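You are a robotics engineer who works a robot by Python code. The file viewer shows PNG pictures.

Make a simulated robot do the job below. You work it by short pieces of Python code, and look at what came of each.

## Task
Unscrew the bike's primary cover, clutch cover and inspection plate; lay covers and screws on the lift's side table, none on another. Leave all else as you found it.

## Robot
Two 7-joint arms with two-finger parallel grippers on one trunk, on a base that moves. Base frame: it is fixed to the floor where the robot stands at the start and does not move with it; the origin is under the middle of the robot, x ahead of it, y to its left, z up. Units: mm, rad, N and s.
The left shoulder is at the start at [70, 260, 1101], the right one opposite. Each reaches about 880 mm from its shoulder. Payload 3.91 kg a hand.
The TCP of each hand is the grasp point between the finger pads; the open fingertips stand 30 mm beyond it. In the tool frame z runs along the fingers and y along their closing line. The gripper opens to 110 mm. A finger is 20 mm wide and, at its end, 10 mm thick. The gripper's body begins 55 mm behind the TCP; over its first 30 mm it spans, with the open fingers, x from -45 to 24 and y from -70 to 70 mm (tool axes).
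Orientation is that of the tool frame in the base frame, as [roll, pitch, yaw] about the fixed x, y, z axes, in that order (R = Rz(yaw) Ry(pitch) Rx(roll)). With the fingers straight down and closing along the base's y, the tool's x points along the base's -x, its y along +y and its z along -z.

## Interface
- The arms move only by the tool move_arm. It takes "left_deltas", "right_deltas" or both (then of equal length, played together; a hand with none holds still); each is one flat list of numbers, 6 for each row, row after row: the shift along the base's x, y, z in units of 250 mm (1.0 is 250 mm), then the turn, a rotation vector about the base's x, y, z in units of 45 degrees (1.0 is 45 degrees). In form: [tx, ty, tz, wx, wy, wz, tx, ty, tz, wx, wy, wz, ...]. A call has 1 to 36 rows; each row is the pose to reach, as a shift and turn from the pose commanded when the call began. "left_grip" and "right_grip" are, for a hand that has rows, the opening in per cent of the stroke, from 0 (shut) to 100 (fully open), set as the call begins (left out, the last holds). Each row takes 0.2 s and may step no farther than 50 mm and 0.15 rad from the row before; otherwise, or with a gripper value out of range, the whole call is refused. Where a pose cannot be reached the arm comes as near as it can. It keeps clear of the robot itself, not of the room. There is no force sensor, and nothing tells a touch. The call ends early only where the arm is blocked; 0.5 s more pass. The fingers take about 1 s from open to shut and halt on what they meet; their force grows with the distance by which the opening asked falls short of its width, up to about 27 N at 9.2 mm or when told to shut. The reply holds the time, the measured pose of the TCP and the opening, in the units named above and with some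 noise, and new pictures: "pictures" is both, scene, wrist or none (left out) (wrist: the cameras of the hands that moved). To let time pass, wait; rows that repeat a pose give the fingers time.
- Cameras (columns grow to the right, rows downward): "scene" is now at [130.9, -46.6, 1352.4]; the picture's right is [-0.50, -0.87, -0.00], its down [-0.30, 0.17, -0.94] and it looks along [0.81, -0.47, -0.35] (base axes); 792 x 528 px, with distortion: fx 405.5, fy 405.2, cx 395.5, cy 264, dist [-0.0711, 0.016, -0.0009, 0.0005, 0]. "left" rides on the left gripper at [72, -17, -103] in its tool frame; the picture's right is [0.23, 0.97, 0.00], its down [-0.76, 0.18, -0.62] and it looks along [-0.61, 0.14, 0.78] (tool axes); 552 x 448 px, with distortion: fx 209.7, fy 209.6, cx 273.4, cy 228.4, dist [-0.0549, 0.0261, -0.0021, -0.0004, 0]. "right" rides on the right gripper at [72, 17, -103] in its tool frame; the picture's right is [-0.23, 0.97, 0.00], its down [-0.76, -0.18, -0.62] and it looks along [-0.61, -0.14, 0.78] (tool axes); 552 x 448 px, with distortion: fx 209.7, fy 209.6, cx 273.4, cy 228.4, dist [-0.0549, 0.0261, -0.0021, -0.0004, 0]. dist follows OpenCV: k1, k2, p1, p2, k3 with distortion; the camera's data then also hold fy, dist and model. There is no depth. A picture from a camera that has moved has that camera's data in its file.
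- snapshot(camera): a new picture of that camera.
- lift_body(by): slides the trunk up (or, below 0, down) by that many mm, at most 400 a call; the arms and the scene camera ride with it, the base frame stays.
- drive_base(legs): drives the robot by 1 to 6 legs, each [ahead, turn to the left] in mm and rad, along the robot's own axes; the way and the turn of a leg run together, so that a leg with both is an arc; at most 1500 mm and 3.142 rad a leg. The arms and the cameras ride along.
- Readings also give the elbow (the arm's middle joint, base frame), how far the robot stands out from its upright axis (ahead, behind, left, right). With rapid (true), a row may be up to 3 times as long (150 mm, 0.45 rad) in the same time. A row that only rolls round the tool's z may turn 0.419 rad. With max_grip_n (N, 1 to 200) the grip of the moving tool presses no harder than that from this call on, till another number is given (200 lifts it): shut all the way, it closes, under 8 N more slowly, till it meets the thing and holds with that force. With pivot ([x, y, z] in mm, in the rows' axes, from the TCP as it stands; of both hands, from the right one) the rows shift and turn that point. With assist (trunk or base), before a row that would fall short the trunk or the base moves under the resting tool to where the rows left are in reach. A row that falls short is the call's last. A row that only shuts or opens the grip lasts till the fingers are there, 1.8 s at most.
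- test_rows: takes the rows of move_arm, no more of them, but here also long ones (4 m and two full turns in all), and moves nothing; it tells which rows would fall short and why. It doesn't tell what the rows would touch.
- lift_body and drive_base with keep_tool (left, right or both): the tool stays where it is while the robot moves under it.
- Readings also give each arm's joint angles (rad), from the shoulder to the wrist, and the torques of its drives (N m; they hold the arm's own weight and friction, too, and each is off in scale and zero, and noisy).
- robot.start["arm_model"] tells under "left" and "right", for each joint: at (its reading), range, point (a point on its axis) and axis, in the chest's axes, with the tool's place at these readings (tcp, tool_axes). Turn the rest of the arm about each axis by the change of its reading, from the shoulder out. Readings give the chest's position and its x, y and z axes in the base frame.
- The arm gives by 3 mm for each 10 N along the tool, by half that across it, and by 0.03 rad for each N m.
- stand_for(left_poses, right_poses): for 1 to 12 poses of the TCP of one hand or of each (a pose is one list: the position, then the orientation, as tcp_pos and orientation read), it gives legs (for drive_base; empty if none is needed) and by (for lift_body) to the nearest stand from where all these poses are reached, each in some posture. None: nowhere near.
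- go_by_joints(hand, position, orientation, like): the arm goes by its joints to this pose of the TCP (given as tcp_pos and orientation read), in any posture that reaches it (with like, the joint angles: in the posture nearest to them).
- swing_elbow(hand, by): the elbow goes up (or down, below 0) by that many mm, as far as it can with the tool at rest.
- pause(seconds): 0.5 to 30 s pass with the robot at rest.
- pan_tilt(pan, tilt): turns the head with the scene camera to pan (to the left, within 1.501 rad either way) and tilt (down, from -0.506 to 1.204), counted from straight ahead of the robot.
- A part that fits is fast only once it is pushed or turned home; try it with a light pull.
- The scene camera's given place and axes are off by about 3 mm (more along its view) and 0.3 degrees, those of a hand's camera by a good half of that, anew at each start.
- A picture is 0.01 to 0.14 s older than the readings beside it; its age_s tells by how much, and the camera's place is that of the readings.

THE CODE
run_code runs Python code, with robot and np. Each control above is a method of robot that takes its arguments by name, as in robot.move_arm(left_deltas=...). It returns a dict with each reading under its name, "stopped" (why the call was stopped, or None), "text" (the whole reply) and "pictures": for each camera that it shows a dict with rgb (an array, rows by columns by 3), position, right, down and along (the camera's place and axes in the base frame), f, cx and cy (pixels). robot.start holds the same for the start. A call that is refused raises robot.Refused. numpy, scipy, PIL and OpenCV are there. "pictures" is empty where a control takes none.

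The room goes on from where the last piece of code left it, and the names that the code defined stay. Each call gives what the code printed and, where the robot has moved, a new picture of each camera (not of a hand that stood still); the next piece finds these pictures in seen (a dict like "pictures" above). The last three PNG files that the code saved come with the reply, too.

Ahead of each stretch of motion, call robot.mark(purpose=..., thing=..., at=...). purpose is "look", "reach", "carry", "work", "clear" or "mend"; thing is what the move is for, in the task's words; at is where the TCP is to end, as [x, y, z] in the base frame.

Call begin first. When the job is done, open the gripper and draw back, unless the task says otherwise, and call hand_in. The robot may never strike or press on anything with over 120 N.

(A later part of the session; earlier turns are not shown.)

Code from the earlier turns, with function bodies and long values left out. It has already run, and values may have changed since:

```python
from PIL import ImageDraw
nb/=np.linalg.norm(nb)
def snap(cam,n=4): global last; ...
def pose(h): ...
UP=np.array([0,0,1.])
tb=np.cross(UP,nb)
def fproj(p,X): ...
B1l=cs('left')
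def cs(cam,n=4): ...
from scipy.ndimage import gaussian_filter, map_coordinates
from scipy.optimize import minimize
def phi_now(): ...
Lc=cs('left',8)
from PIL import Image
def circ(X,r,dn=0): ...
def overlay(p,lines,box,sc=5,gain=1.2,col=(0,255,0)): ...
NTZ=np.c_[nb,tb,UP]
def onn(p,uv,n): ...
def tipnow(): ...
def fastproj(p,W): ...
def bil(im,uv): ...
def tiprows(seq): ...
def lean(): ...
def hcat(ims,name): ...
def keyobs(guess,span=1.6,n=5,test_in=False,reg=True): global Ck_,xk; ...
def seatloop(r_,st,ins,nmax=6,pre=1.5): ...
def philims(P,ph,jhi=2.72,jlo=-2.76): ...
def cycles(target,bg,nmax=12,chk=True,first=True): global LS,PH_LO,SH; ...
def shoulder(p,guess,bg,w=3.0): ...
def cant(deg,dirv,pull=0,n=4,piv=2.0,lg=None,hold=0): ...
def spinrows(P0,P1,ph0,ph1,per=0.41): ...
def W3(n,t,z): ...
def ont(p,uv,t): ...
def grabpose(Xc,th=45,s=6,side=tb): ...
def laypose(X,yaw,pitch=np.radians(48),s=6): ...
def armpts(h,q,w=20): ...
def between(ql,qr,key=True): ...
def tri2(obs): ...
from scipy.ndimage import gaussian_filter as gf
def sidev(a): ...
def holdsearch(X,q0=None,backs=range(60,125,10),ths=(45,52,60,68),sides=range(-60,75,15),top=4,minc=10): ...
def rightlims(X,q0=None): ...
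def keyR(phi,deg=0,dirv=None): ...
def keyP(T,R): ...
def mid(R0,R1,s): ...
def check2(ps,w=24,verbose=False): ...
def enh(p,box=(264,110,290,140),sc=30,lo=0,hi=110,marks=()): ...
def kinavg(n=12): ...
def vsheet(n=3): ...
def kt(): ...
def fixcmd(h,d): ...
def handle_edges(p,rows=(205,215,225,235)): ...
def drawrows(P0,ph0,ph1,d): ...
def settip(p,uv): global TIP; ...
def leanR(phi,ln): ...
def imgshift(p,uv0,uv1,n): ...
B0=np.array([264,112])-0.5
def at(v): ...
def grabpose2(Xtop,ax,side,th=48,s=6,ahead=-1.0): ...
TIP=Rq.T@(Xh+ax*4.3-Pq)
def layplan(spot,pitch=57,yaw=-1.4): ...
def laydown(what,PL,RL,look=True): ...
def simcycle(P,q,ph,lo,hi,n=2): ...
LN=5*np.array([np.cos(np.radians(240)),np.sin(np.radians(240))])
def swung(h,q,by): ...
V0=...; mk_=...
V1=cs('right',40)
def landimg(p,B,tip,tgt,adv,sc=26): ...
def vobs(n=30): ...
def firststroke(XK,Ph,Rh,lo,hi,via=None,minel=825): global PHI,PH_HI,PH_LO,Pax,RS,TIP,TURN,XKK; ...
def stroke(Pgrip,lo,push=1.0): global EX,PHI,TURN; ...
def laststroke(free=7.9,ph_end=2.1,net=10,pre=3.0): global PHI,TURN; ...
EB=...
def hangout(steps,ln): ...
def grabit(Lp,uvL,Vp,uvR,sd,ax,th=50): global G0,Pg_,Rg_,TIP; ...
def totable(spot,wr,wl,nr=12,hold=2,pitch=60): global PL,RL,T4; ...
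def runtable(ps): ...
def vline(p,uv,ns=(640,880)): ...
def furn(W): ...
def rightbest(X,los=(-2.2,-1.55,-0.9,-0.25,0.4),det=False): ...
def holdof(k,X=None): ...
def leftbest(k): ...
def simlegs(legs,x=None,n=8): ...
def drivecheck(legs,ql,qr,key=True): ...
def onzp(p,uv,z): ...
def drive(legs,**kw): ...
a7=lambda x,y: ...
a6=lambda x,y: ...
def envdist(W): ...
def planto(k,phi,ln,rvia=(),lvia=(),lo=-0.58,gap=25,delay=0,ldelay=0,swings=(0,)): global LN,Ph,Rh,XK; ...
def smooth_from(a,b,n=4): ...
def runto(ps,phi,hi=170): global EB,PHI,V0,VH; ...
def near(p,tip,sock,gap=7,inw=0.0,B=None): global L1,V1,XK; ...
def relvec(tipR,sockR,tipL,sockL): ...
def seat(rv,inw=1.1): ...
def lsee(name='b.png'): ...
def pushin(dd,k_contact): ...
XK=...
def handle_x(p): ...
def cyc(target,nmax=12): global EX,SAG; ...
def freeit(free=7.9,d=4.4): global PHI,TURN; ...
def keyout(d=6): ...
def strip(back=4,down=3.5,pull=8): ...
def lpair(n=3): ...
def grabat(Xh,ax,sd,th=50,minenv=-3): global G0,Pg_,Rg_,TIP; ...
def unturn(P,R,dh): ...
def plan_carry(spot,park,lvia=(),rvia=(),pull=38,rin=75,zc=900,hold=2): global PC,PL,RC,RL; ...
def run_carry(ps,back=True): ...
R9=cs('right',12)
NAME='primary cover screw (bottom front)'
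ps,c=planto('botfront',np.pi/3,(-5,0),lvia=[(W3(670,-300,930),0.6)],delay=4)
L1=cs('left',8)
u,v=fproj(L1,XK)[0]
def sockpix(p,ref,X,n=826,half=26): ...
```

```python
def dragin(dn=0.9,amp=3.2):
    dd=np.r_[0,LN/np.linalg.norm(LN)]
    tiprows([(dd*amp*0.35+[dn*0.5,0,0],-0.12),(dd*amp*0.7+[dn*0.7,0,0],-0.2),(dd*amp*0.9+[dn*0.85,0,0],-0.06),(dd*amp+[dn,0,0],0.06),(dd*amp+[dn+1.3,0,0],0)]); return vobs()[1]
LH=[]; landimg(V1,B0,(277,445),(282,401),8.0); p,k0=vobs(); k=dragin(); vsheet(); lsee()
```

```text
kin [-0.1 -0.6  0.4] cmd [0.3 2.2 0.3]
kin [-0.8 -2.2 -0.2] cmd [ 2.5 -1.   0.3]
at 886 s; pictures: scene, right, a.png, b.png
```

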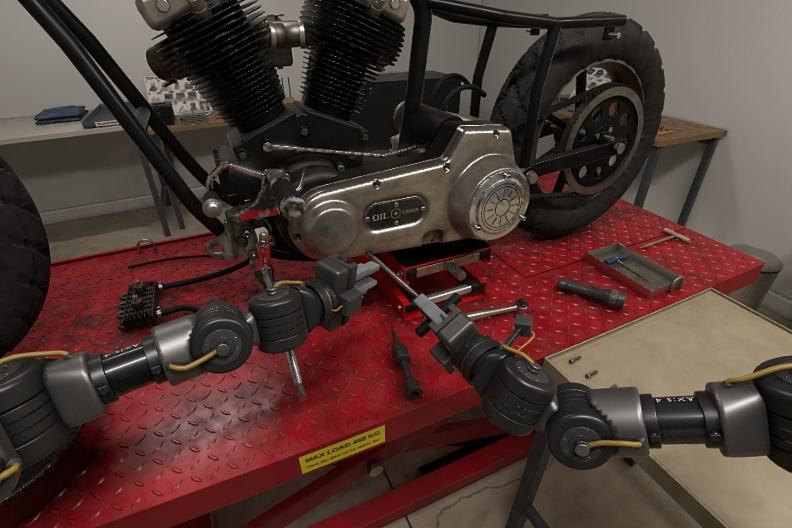

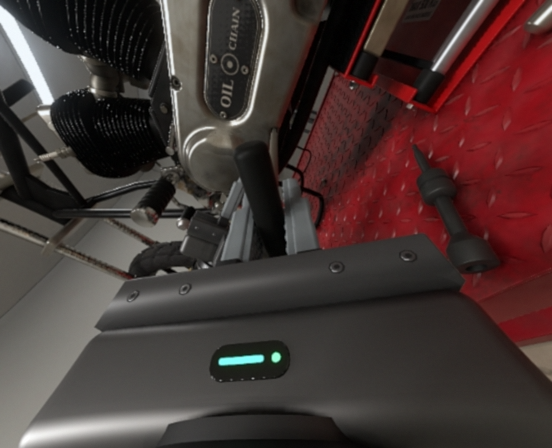

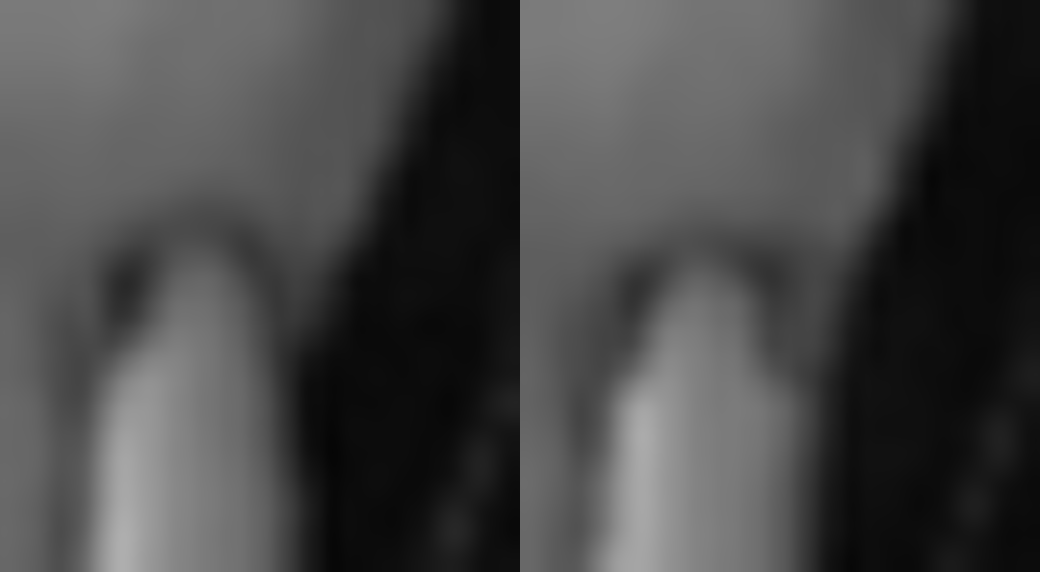

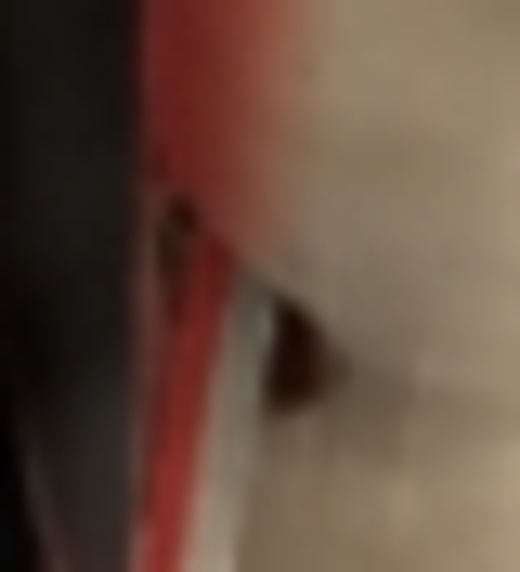

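```python
V2=cs('right',40); a=sockpix(p,V0,XK); b=sockpix(V2,V0,XK); b2=sockpix(V2,V0,XK,half=45)
def ringat(uv,r=50): t=np.linspace(0,6.3,30); return [tuple(uv+r*np.array([np.cos(x),np.sin(x)])) for x in t]
ims=[]
for q,uv in((V0,(fastproj(V0,XK)-B0)*26),(p,a),(V2,(b+b2)/2)):
    I=enh(q,**EB); d=ImageDraw.Draw(I); d.line(ringat(uv),fill=(0,255,0)); d.line(ringat(uv,120),fill=(0,255,0)); ims.append(I.crop((60,180,520,760)))
hcat(ims,'a.png')
```

```text
shift [-2.65 -0.07] ncc 0.963 socket at [282. 414.]
shift [-3.15  0.52] ncc 0.924 socket at [275. 414.]
shift [-3.59 -0.02] ncc 0.868 socket at [287. 410.]
at 886 s; pictures: a.png
```

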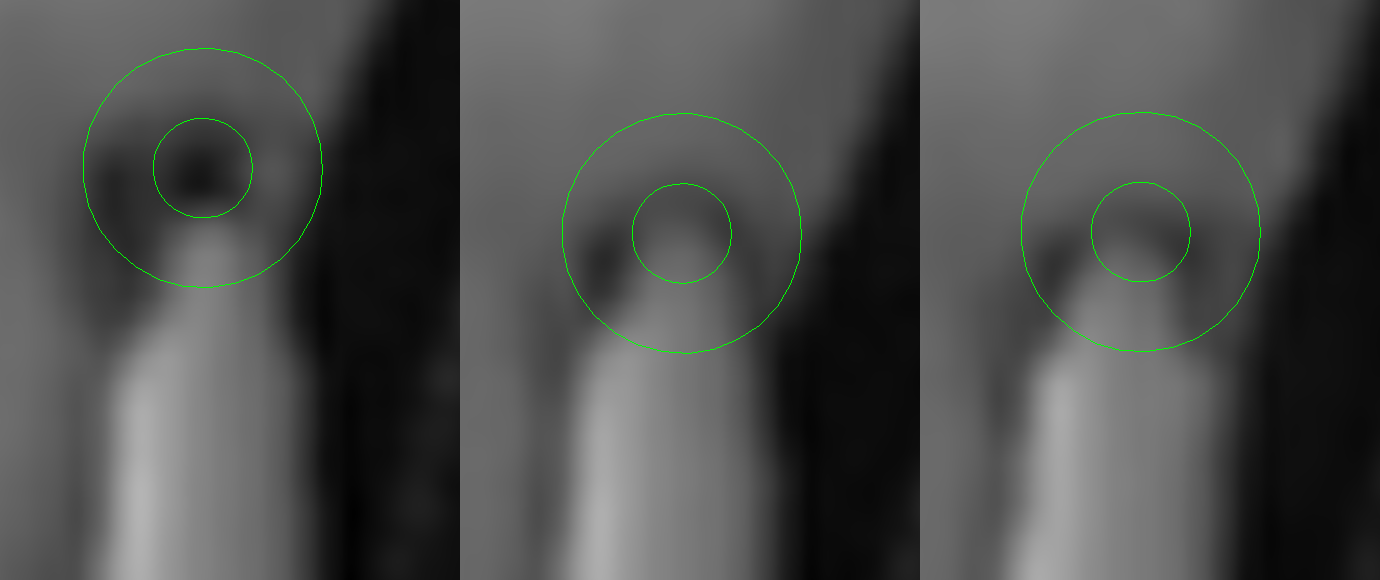

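```python
def easein(ease,dt,dz):
    tiprows([([-ease,dt*0.2,dz*0.4],-0.14),([-ease-0.2,dt*0.7,dz*0.9],-0.28),([-ease,dt,dz],-0.14),([-ease+0.5,dt,dz],0)]); k=vobs()[1]; vsheet(); lsee(); return k
k=easein(2.3,-1.2,-0.8)
```

```text
kin [-0.5 -3.9 -0.5] cmd [ 0.7 -2.2 -0.5]
at 887 s; pictures: scene, a.png, b.png
```

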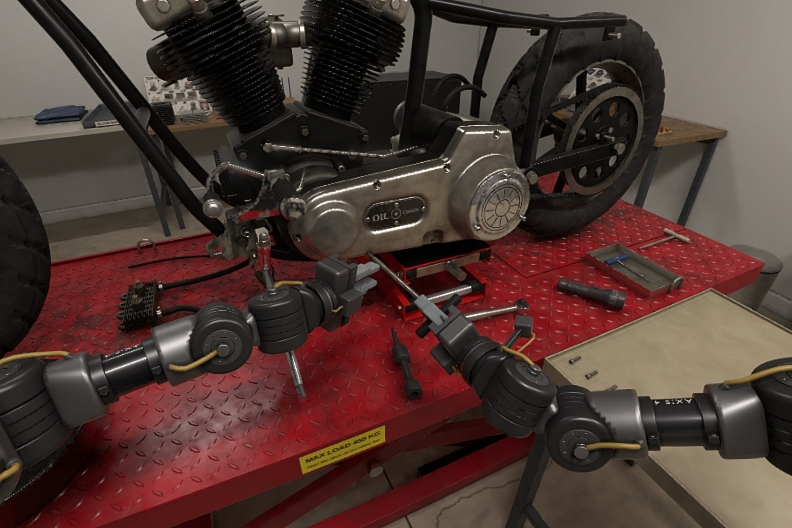

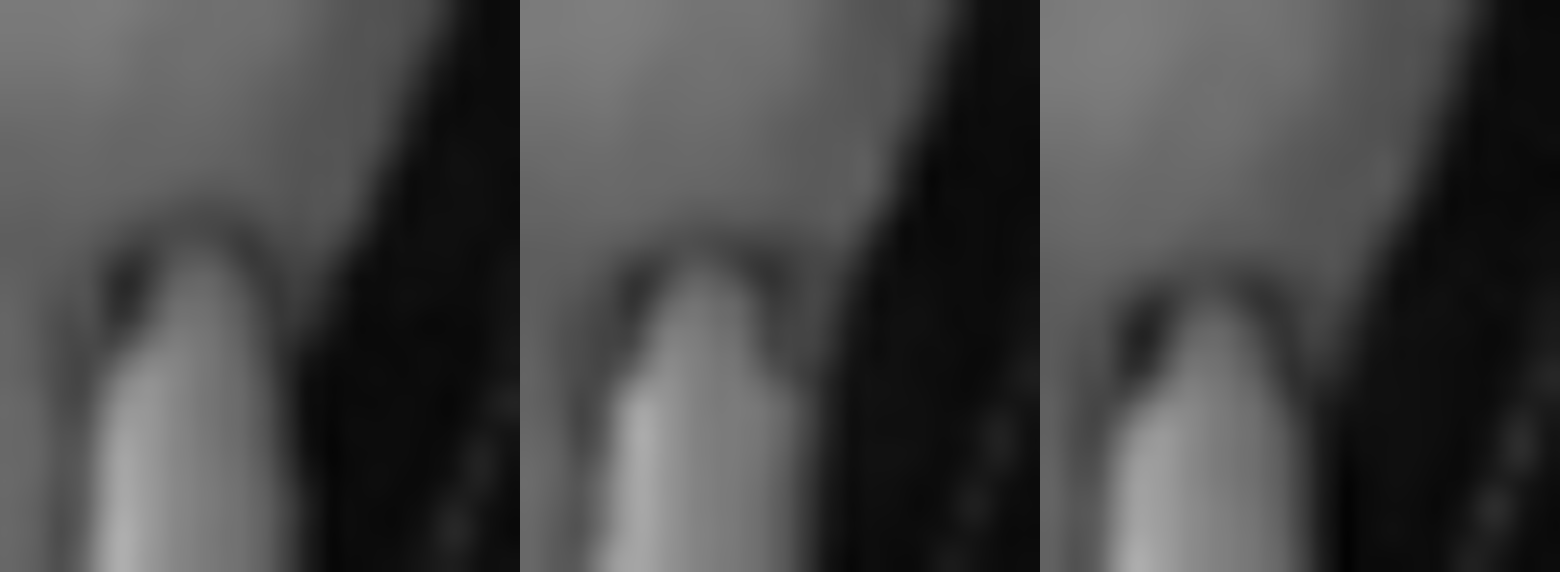

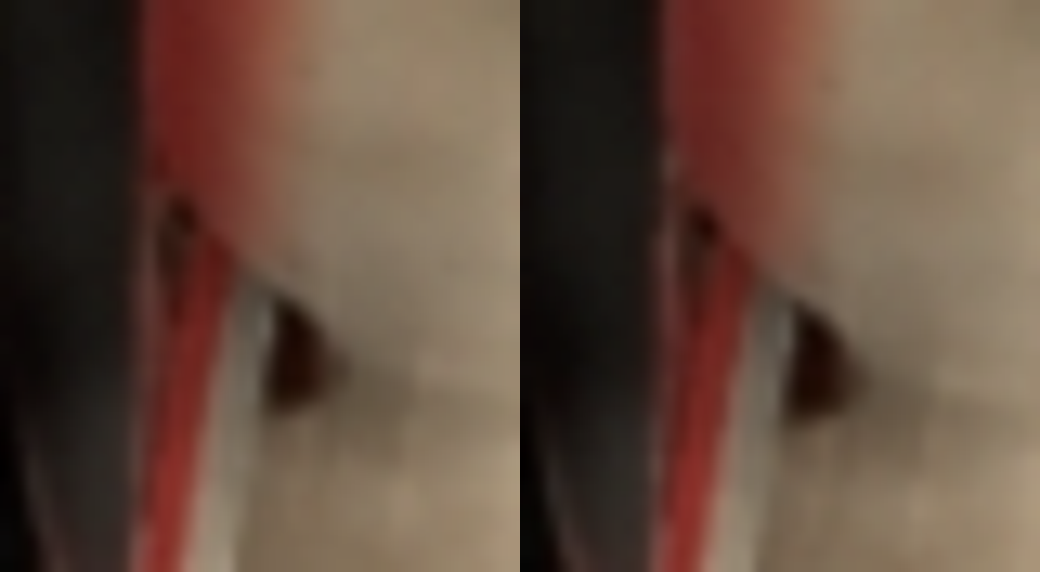

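```python
u,v=fproj(L1,XK)[0]; BL=np.array([int(u)-22,int(v)-20])-0.5
print('tip at last look, rim top, rim bottom',(ont(L1,BL+(np.array([[917,402],[1035,455],[875,272]])-[676,0])/13,XK@tb)@NTZ).round(1))
L2=cs('left',10); lines=[circ(XK+nb*(n_-831.5),6.5) for n_ in(820,)]
overlay(L2,[],(int(u)-25,int(v)-12,int(u)+25,int(v)+58),13,gain=1.6).save('a.png'); print(int(u)-25,int(v)-12)
```

```text
tip at last look, rim top, rim bottom [[ 823.9 -432.6  935.5]
 [ 822.1 -432.6  942.9]
 [ 830.7 -432.6  931.6]]
263 73
at 887 s; pictures: a.png
```

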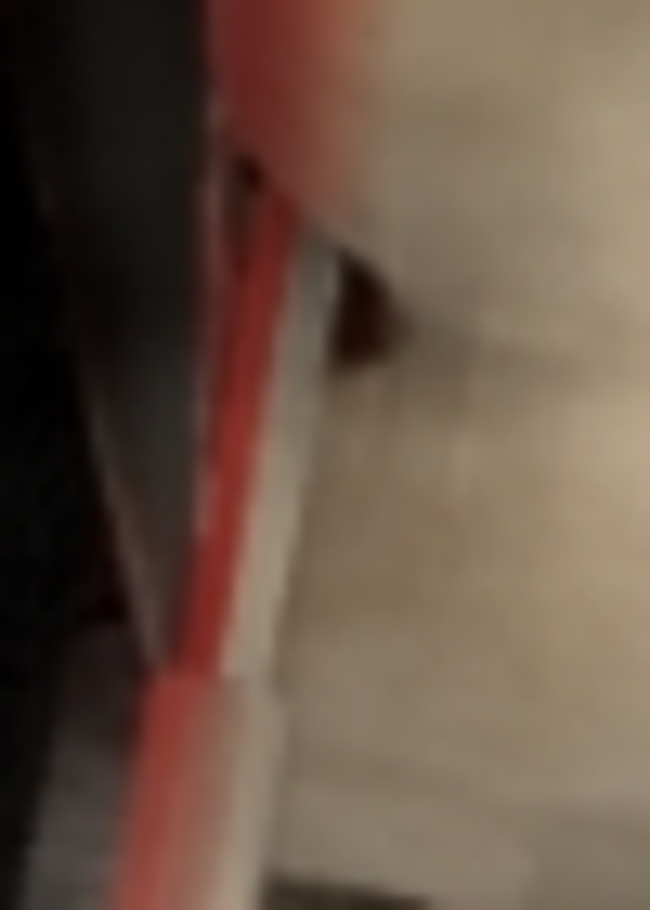

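```python
settip(L2 if False else cs('right',10),B0+np.array([178+78,335+156])/26); print(TIP.round(1))
tiprows([([0.8,-0.3,0],0.13),([1.0,-0.6,0],0.26),([1.1,-0.8,0],0.39),([1.2,-1.0,0],0.52)]); PHI=np.pi/3+0.52; p,k=vobs(); vsheet(); lsee()
```

```text
[ -2.3  -0.8 222. ]
kin [-1.6 -1.6 -2.2] cmd [ 1.7 -0.1 -1.2]
at 888 s; pictures: scene, right, a.png, b.png
```

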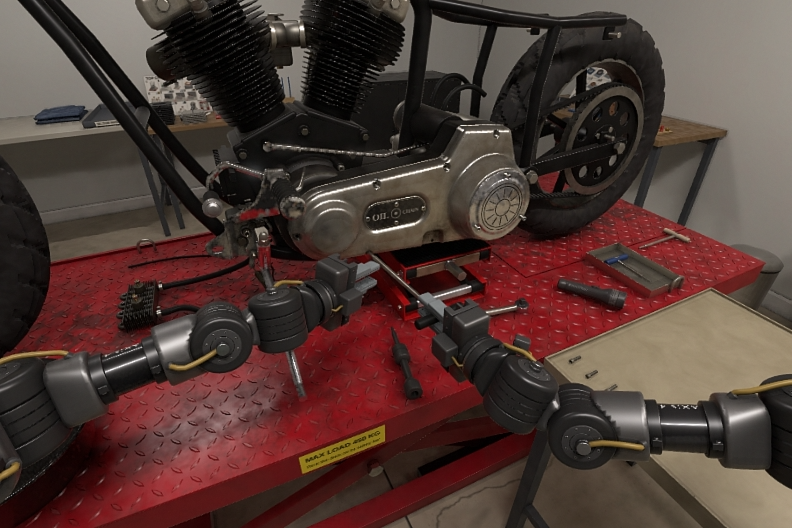

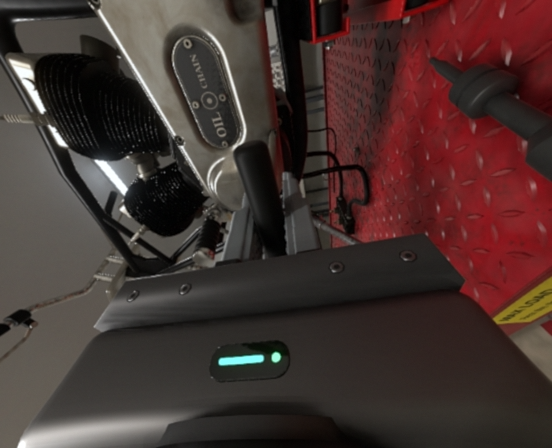

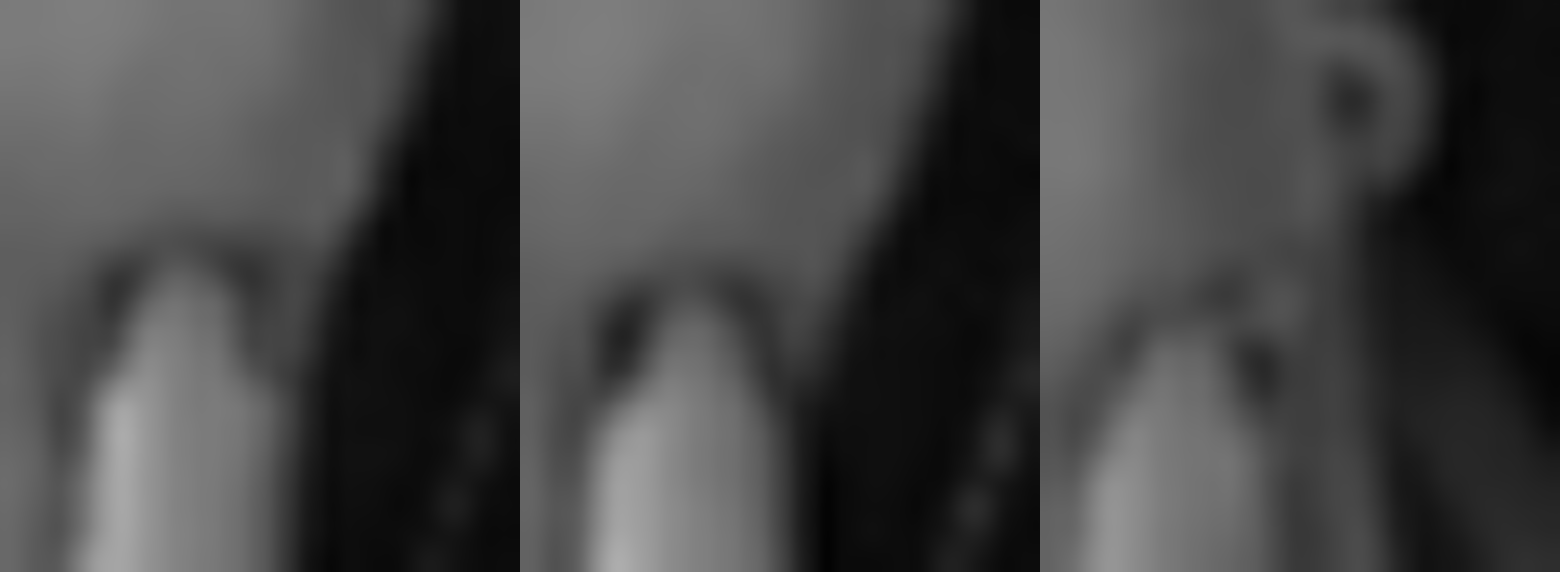

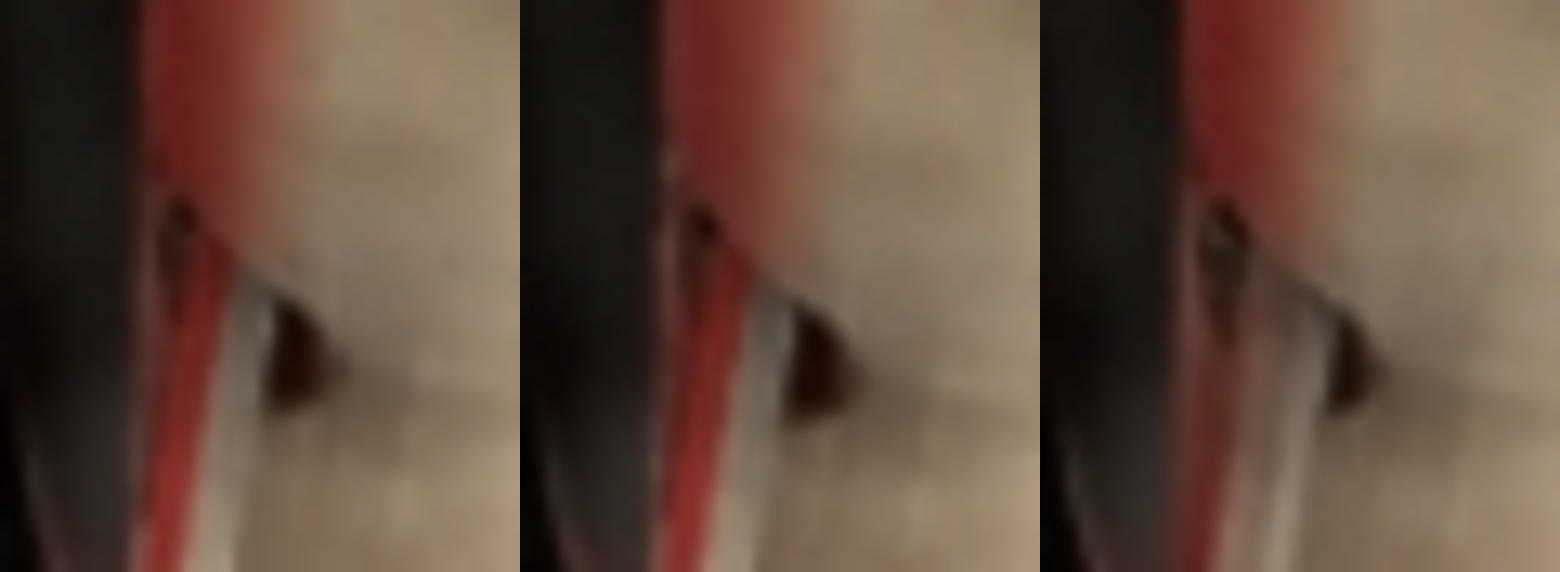

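```python
robot.mark(purpose='mend',thing='seat the key in the '+NAME,at=[float(v) for v in XK-nb*216])
tiprows([([-4,0.5,0],0),([-13,3.5,0],0)]); V0=cs('right',60); L1=cs('left',10); print('kin',((kt()-XK)@NTZ).round(1),'cmd',((tipnow()-XK)@NTZ).round(1),lean())
u,v=fproj(L1,XK)[0]; hcat([enh(V0,box=(264,112,290,144),sc=26,hi=120),overlay(L1,[],(int(u)-22,int(v)-20,int(u)+22,int(v)+44),13,gain=1.6)],'a.png')
```

```text
kin [-10.4   1.1  -2.4] cmd [-11.3   3.4  -1.2] [-5.6  0.1]
at 889 s; pictures: scene, right, a.png
```

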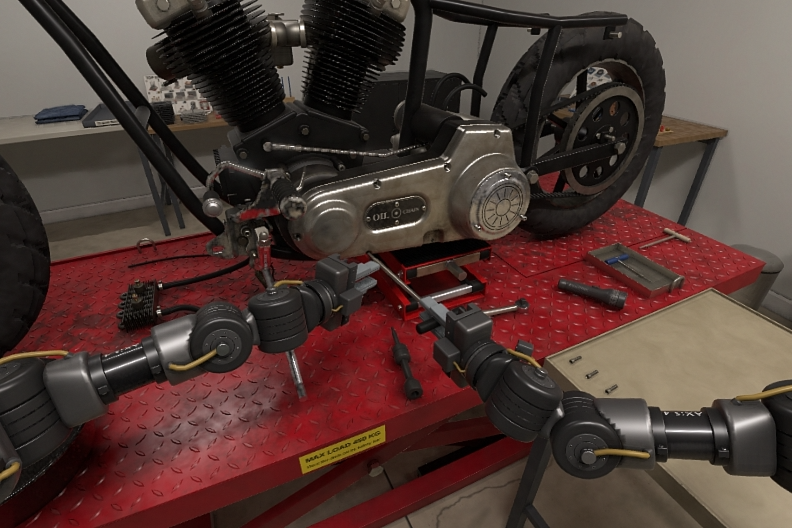

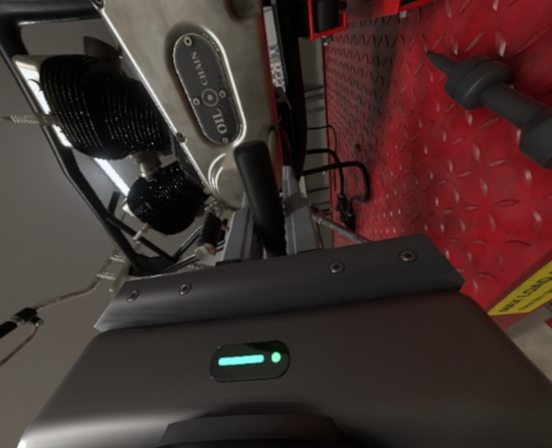

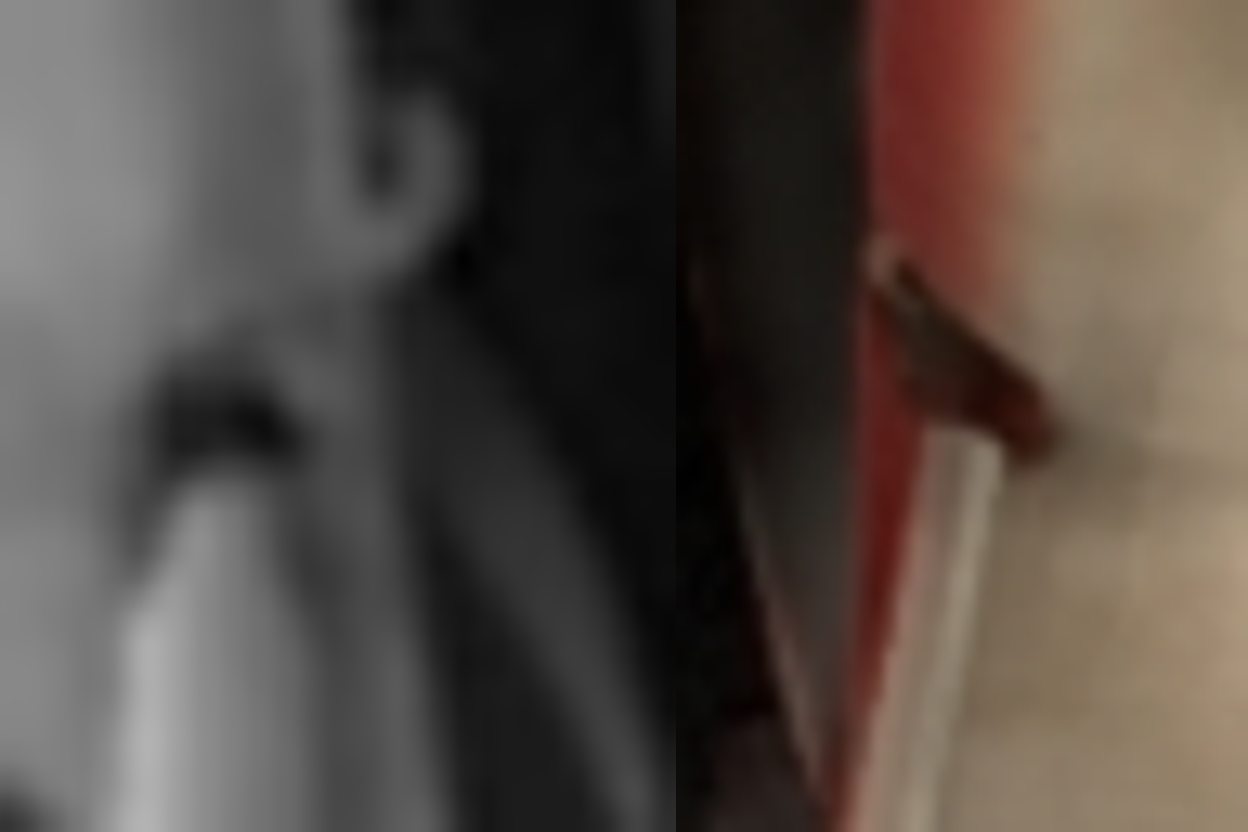

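```python
import inspect
V0b=cs('right',40); L1b=cs('left',10)
print(PHI,lean(),B0,EB,(kt()-XK)@NTZ,(tipnow()-XK)@NTZ,TIP)
u,v=fproj(L1b,XK)[0]
hcat([enh(V0b,**EB),overlay(L1b,[],(int(u)-22,int(v)-20,int(u)+22,int(v)+44),13,gain=1.6)],'a.png')
hcat([Image.fromarray(cs('scene',2)['rgb'].astype(np.uint8)),Image.fromarray(L1b['rgb'].astype(np.uint8)),Image.fromarray(V0b['rgb'].astype(np.uint8))],'b.png')
```

```text
1.5671975511965976 [-5.6  0.1] [263.5 111.5] {'box': (264, 112, 290, 144), 'sc': 26, 'hi': 150} [-10.413   1.101  -2.39 ] [-11.339   3.365  -1.151] [ -2.308  -0.843 222.   ]
at 889 s; pictures: a.png, b.png
```

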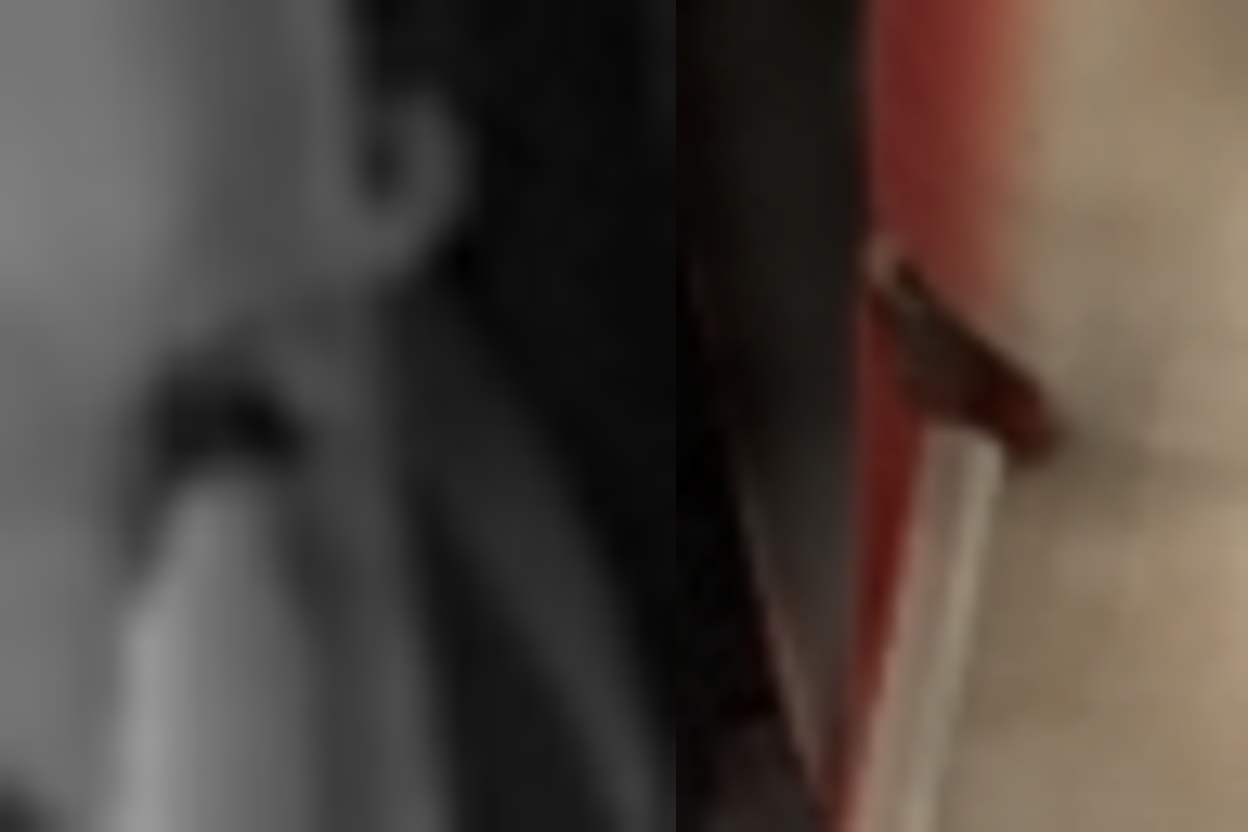

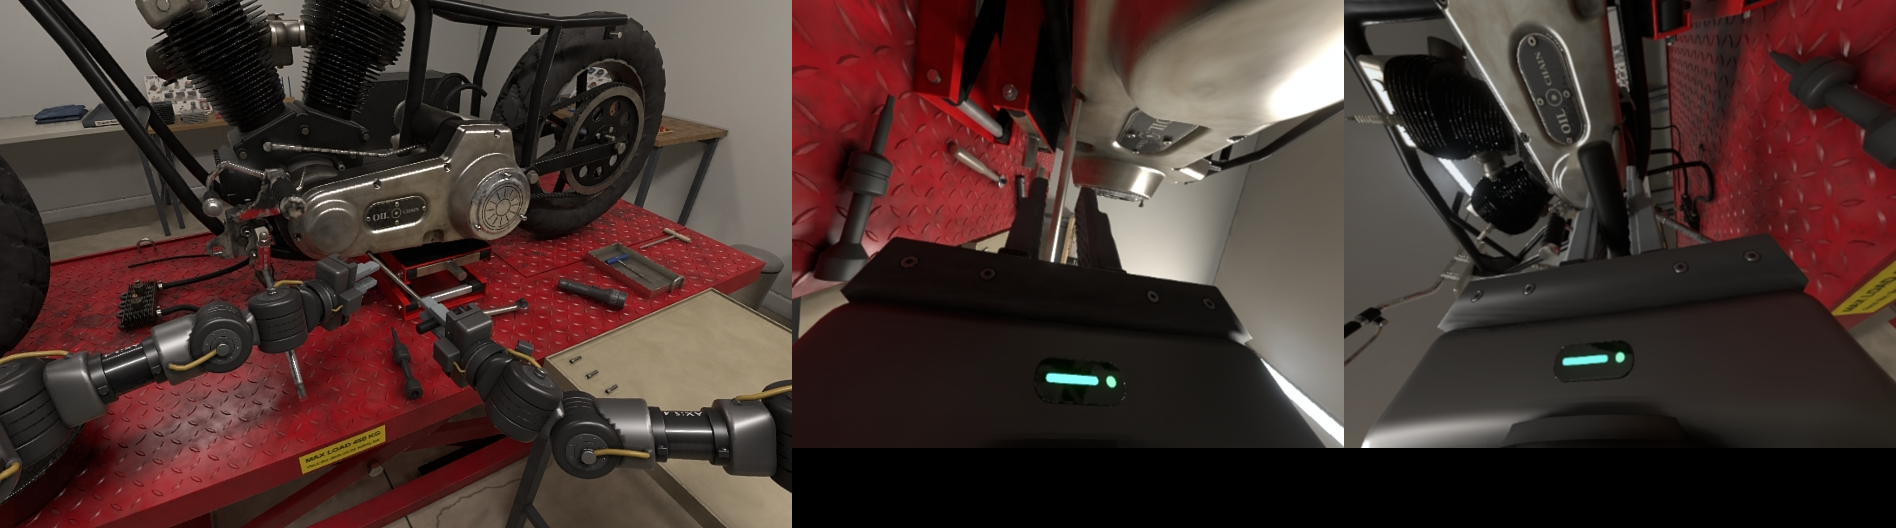

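```python
robot.mark(purpose='reach',thing='primary cover screw (bottom front) with the key',at=[float(v) for v in XK-nb*220])
settip(V0b,B0+np.array([222,520])/26)
XKn=onn(V0b,np.array([B0+np.array([243,420])/26]),831.5)[0]
print('XK old',(XK@NTZ).round(2),'new',(XKn@NTZ).round(2),'tip',(kt()@NTZ).round(2))
XK=XKn
d=(XK-nb*4.5+tb*0.9-kt())@NTZ; print(d.round(2))
da=2*np.pi/3-PHI
tiprows([(d*s,da*s) for s in(0.25,0.5,0.75,1)]+[(d,da)]); PHI=2*np.pi/3
V1=cs('right',40); L1=cs('left',10); print('kin',((kt()-XK)@NTZ).round(1),'cmd',((tipnow()-XK)@NTZ).round(1),lean(),phi_now())
u,v=fproj(L1,XK)[0]
hcat([enh(V1,**EB),overlay(L1,[],(int(u)-22,int(v)-20,int(u)+22,int(v)+44),13,gain=1.6)],'a.png')
```

```text
XK old [ 831.5  -432.59  937.74] new [ 831.5  -433.15  936.58] tip [ 821.11 -431.38  938.48]
[ 5.89 -0.87 -1.9 ]
kin [-5.4  1.1 -0.3] cmd [-5.4  3.2  1.2] [-5.6 -0.7] 2.0962062201254823
at 891 s; pictures: scene, right, a.png
```

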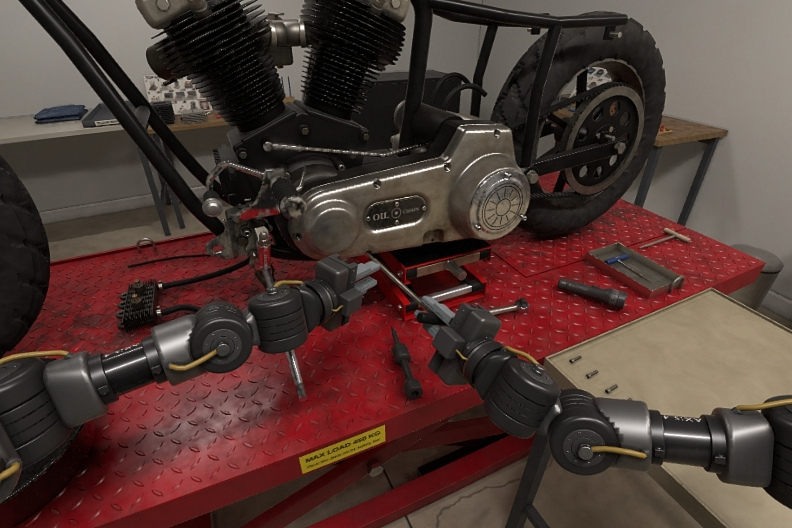

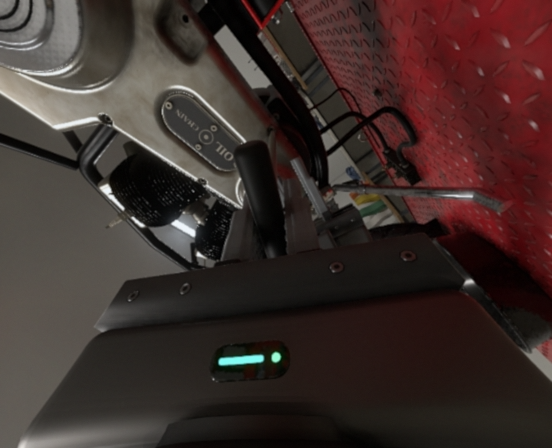

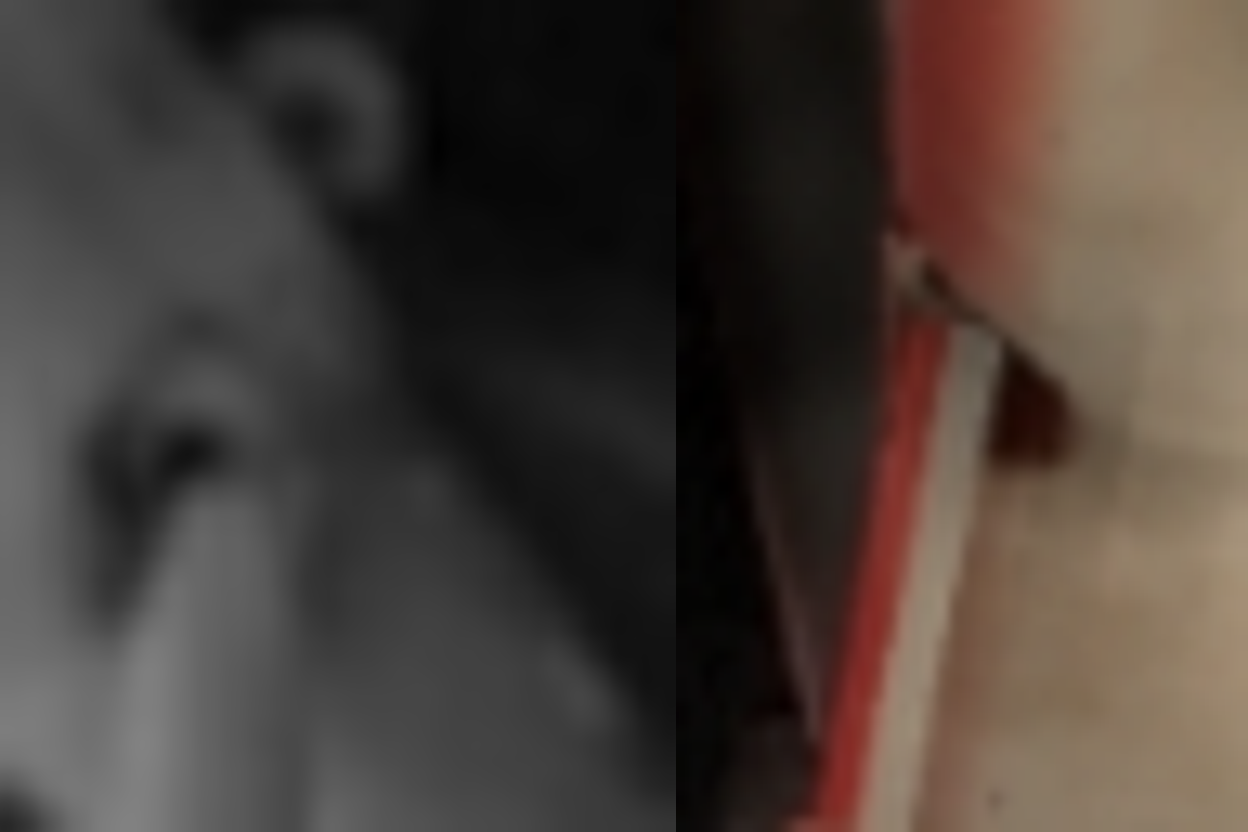

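```python
pics={k:v for k,v in globals().items() if isinstance(v,dict) and 'rgb' in v and 'position' in v}
for k,v in pics.items():
    try:
        uv=fastproj(v,XK[None])[0]; dist=np.linalg.norm(np.array(v['position'])-XK)
        if 0<uv[0]<v['rgb'].shape[1] and 0<uv[1]<v['rgb'].shape[0] and dist<450: print(k,v.get('cam'),uv.round(),round(dist),((np.array(v['position'])-XK)@NTZ).round())
    except Exception as e: print(k,e)
def rectn(p,X,half=14,res=0.05,n=831.5,lo=0,hi=150):
    g_=np.arange(-half,half,res); A,B=np.meshgrid(-g_,-g_); W=X+(n-X@nb)*nb+A[...,None]*tb+B[...,None]*UP
    uv=fastproj(p,W); im=np.asarray(p['rgb'],np.float32).mean(2); a=map_coordinates(im,[uv[...,1],uv[...,0]],order=3)
    I=Image.fromarray((np.clip((a-lo)/(hi-lo),0,1)**0.8*255).astype(np.uint8)).convert('RGB'); d=ImageDraw.Draw(I); c=half/res
    for r in(2.9,4.75): d.ellipse([c-r/res,c-r/res,c+r/res,c+r/res],outline=(0,255,0))
    return I
hcat([rectn(V0b,XK),rectn(V1,XK)],'a.png')
```

```text
p right [274. 131.] 339 [-322. -107.  -13.]
q right [275. 130.] 338 [-322. -103.   24.]
A2 None [ 66. 232.] 445 [-240. -354.  122.]
L1 left [286.  86.] 193 [-87. 171.  22.]
L2 left [285.  87.] 193 [-86. 171.  23.]
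B1l left [279. 369.] 282 [-251. -102.   75.]
Lx left [278. 367.] 282 [-253. -102.   74.]
B2 right [403.  94.] 450 [-396. -212.  -33.]
B2l left [278. 367.] 282 [-253. -102.   74.]
A2c None [ 69. 230.] 447 [-243. -354.  124.]
B1lc None [278. 368.] 281 [-252. -102.   74.]
Lc left [284. 379.] 166 [-146.  -60.   54.]
CL2 left [266. 423.] 205 [-122. -159.   41.]
Ck_ left [ 55. 288.] 341 [-120. -230.  222.]
REFp left [ 55. 289.] 341 [-120. -229.  222.]
L5 left [212. 288.] 179 [ -99. -148.  -16.]
D0 left [452. 308.] 248 [ -62. -146.  191.]
D1 left [453. 309.] 250 [ -62. -147.  192.]
D2 left [453. 310.] 248 [ -62. -145.  191.]
D3 left [453. 310.] 248 [ -62. -145.  191.]
D4 left [453. 310.] 248 [ -62. -145.  191.]
G1 left [482. 432.] 259 [-103. -137.  194.]
V0 right [273. 128.] 347 [-331. -104.  -15.]
V1 right [271. 128.] 342 [-327.  -85.  -52.]
V2 right [275. 130.] 338 [-322. -103.   24.]
V0b right [273. 128.] 347 [-331. -104.  -15.]
L1b left [286.  87.] 193 [-86. 171.  22.]
at 891 s; pictures: a.png
```

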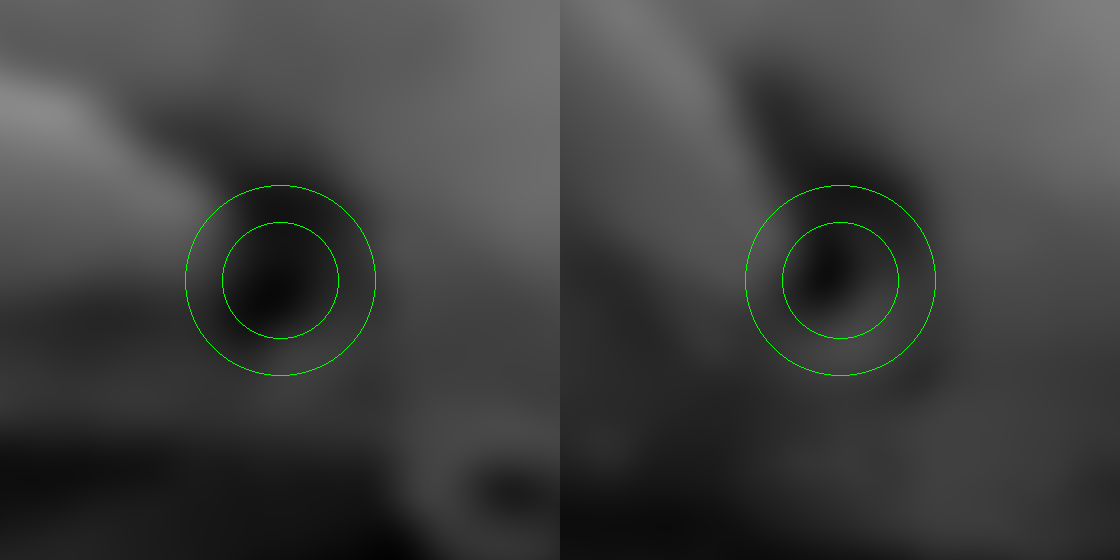

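```python
hcat([rectn(Lc,XK,hi=220),rectn(B1l,XK,hi=220),rectn(V2,XK)],'a.png')
u,v=fproj(L1,XK)[0]; bx=(int(u)-22,int(v)-14,int(u)+22,int(v)+30)
Kc=kt(); ka=pose('right')[1]@TIP/222
ln=[circ(XK,5.75,-9.5),circ(XK,4.75),np.array([Kc,Kc-ka*30]),np.array([XK,XK-nb*30])]
hcat([overlay(L1,[],bx,16,gain=2.0),overlay(L1,ln,bx,16,gain=2.0)],'b.png')
```

```text
at 891 s; pictures: a.png, b.png
```

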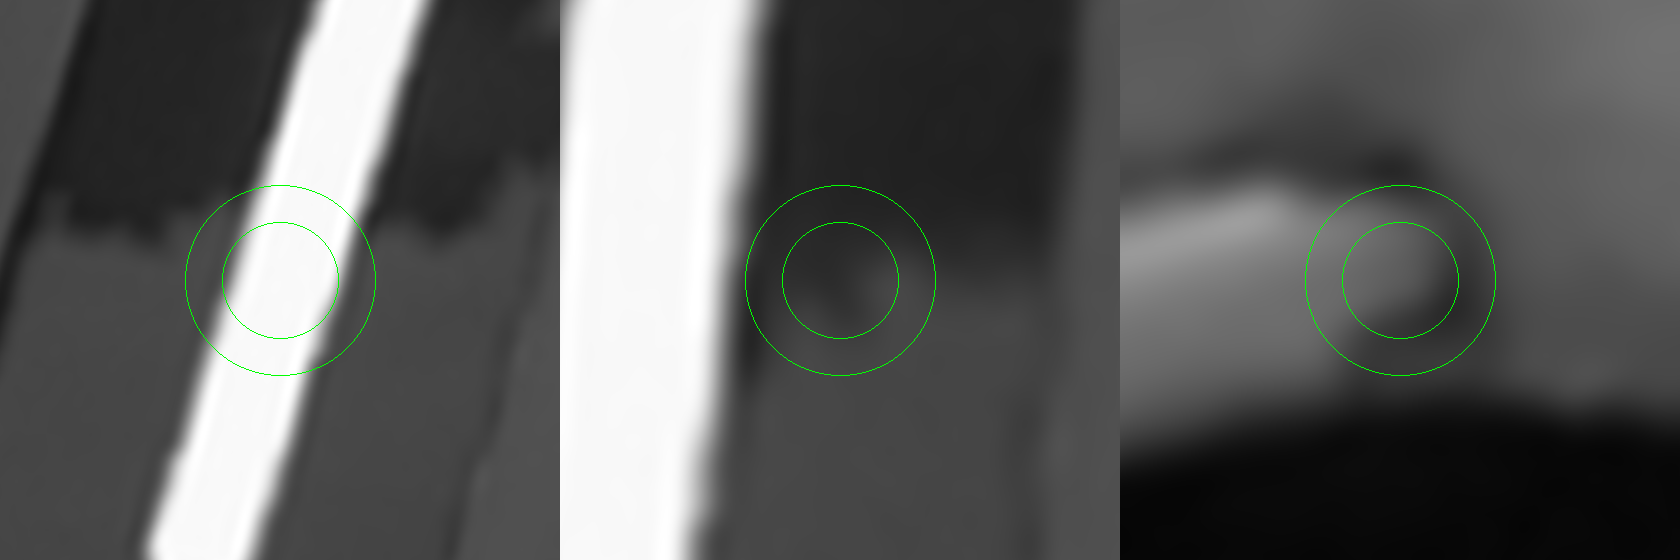

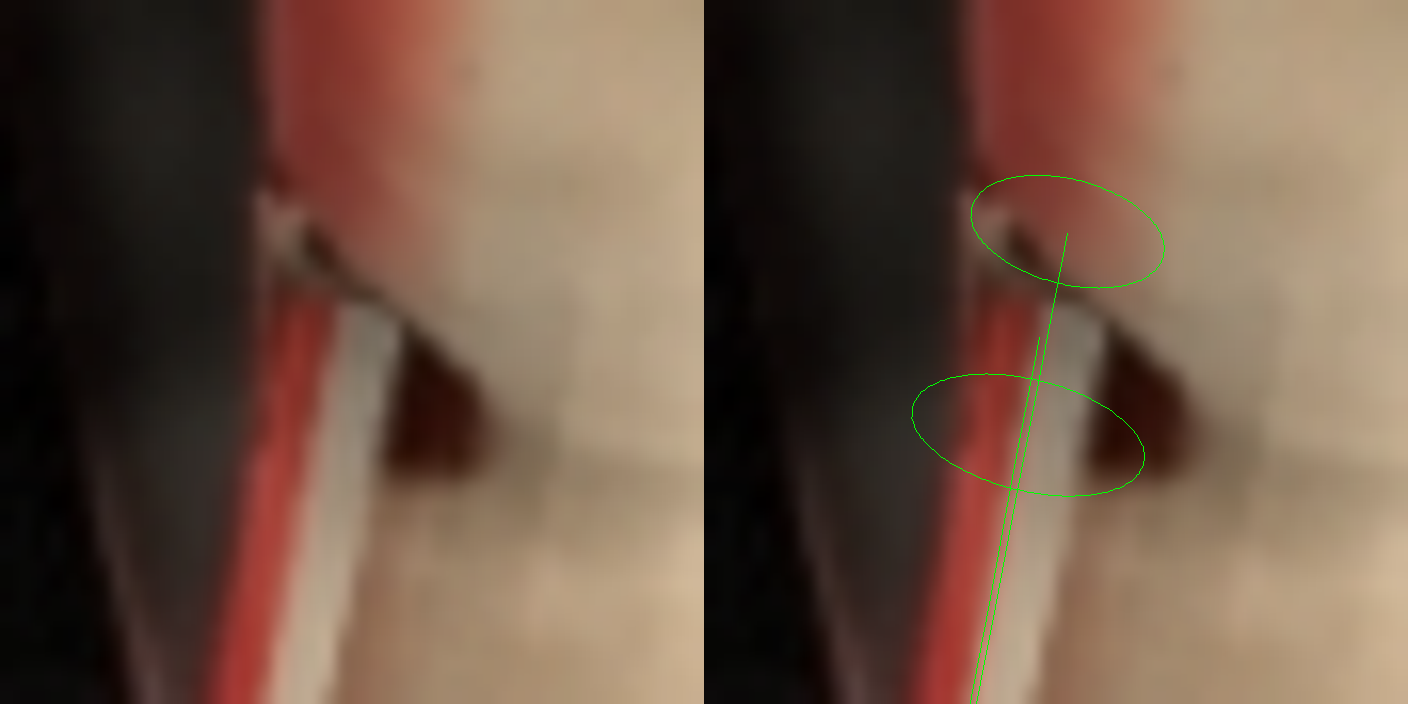

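```python
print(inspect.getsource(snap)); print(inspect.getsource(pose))
print(fastproj(V1,XK[None]),fastproj(V1,kt()[None]),fastproj(V0b,XK[None]))
Pq,Rq=kinavg(20); T=Pq+Rq@TIP; print(((T-XK)@NTZ).round(2),fastproj(V1,T[None]))
for nm,p,g_ in(('V0b',V0b,10.4),('V1',V1,5.4),('V2',V2,0.8)):
    T=onn(p,np.array([B0+np.array([222,520])/26]),831.5-g_)[0]; print(nm,((T-XK)@NTZ).round(2))
hcat([enh(V0b,marks=[(circ(XK,4.75),(0,255,0)),(circ(XK,2.9),(0,255,0))],**EB),enh(V1,marks=mk_(),**EB),enh(V2,marks=[(circ(XK,4.75),(0,255,0)),(circ(XK,2.9),(0,255,0))],**EB)],'a.png')
```

```text
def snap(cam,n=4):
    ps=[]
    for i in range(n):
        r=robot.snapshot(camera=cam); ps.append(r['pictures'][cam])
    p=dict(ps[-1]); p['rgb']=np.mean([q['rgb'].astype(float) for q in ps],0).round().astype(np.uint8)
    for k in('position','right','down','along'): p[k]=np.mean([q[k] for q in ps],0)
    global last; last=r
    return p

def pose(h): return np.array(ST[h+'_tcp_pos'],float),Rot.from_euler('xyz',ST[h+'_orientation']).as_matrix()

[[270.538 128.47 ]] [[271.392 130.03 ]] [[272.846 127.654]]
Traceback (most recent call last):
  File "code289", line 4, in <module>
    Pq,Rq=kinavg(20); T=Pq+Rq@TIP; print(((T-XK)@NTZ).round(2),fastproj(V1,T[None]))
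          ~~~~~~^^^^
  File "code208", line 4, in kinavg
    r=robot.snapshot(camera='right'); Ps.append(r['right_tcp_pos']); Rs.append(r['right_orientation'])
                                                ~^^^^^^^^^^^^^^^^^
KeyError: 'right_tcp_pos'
at 891 s; pictures: none, as the robot has not moved
```

```python
for nm,p,g_ in(('V0b',V0b,10.4),('V1',V1,5.0),('V2',V2,0.8)):
    T=onn(p,np.array([B0+np.array([222,520])/26]),831.5-g_)[0]; print(nm,((T-XK)@NTZ).round(2))
mm=[(circ(XK,4.75),(0,255,0)),(circ(XK,2.9),(0,255,0))]
ims=[]
for p in(V0b,V1,V2):
    I=enh(p,marks=mm,**EB); ImageDraw.Draw(I).line(ringat(np.array([222,520]),52),fill=(255,0,0)); ims.append(I)
hcat(ims,'a.png')
```

```text
V0b [-10.4    1.77   1.89]
V1 [-5.    3.35  0.53]
V2 [-0.8   3.58  2.92]
at 891 s; pictures: none, as the robot has not moved
```

View a.png

```text
The path a.png is not an absolute path, it should start with `/`. Maybe you meant /a.png?
```

```python
hcat(ims,'c.png')
```

```text
at 891 s; pictures: none, as the robot has not moved
```

```python
hcat([I.crop((40,200,440,760)) for I in ims],'a.png')
```

```text
at 891 s; pictures: a.png
```

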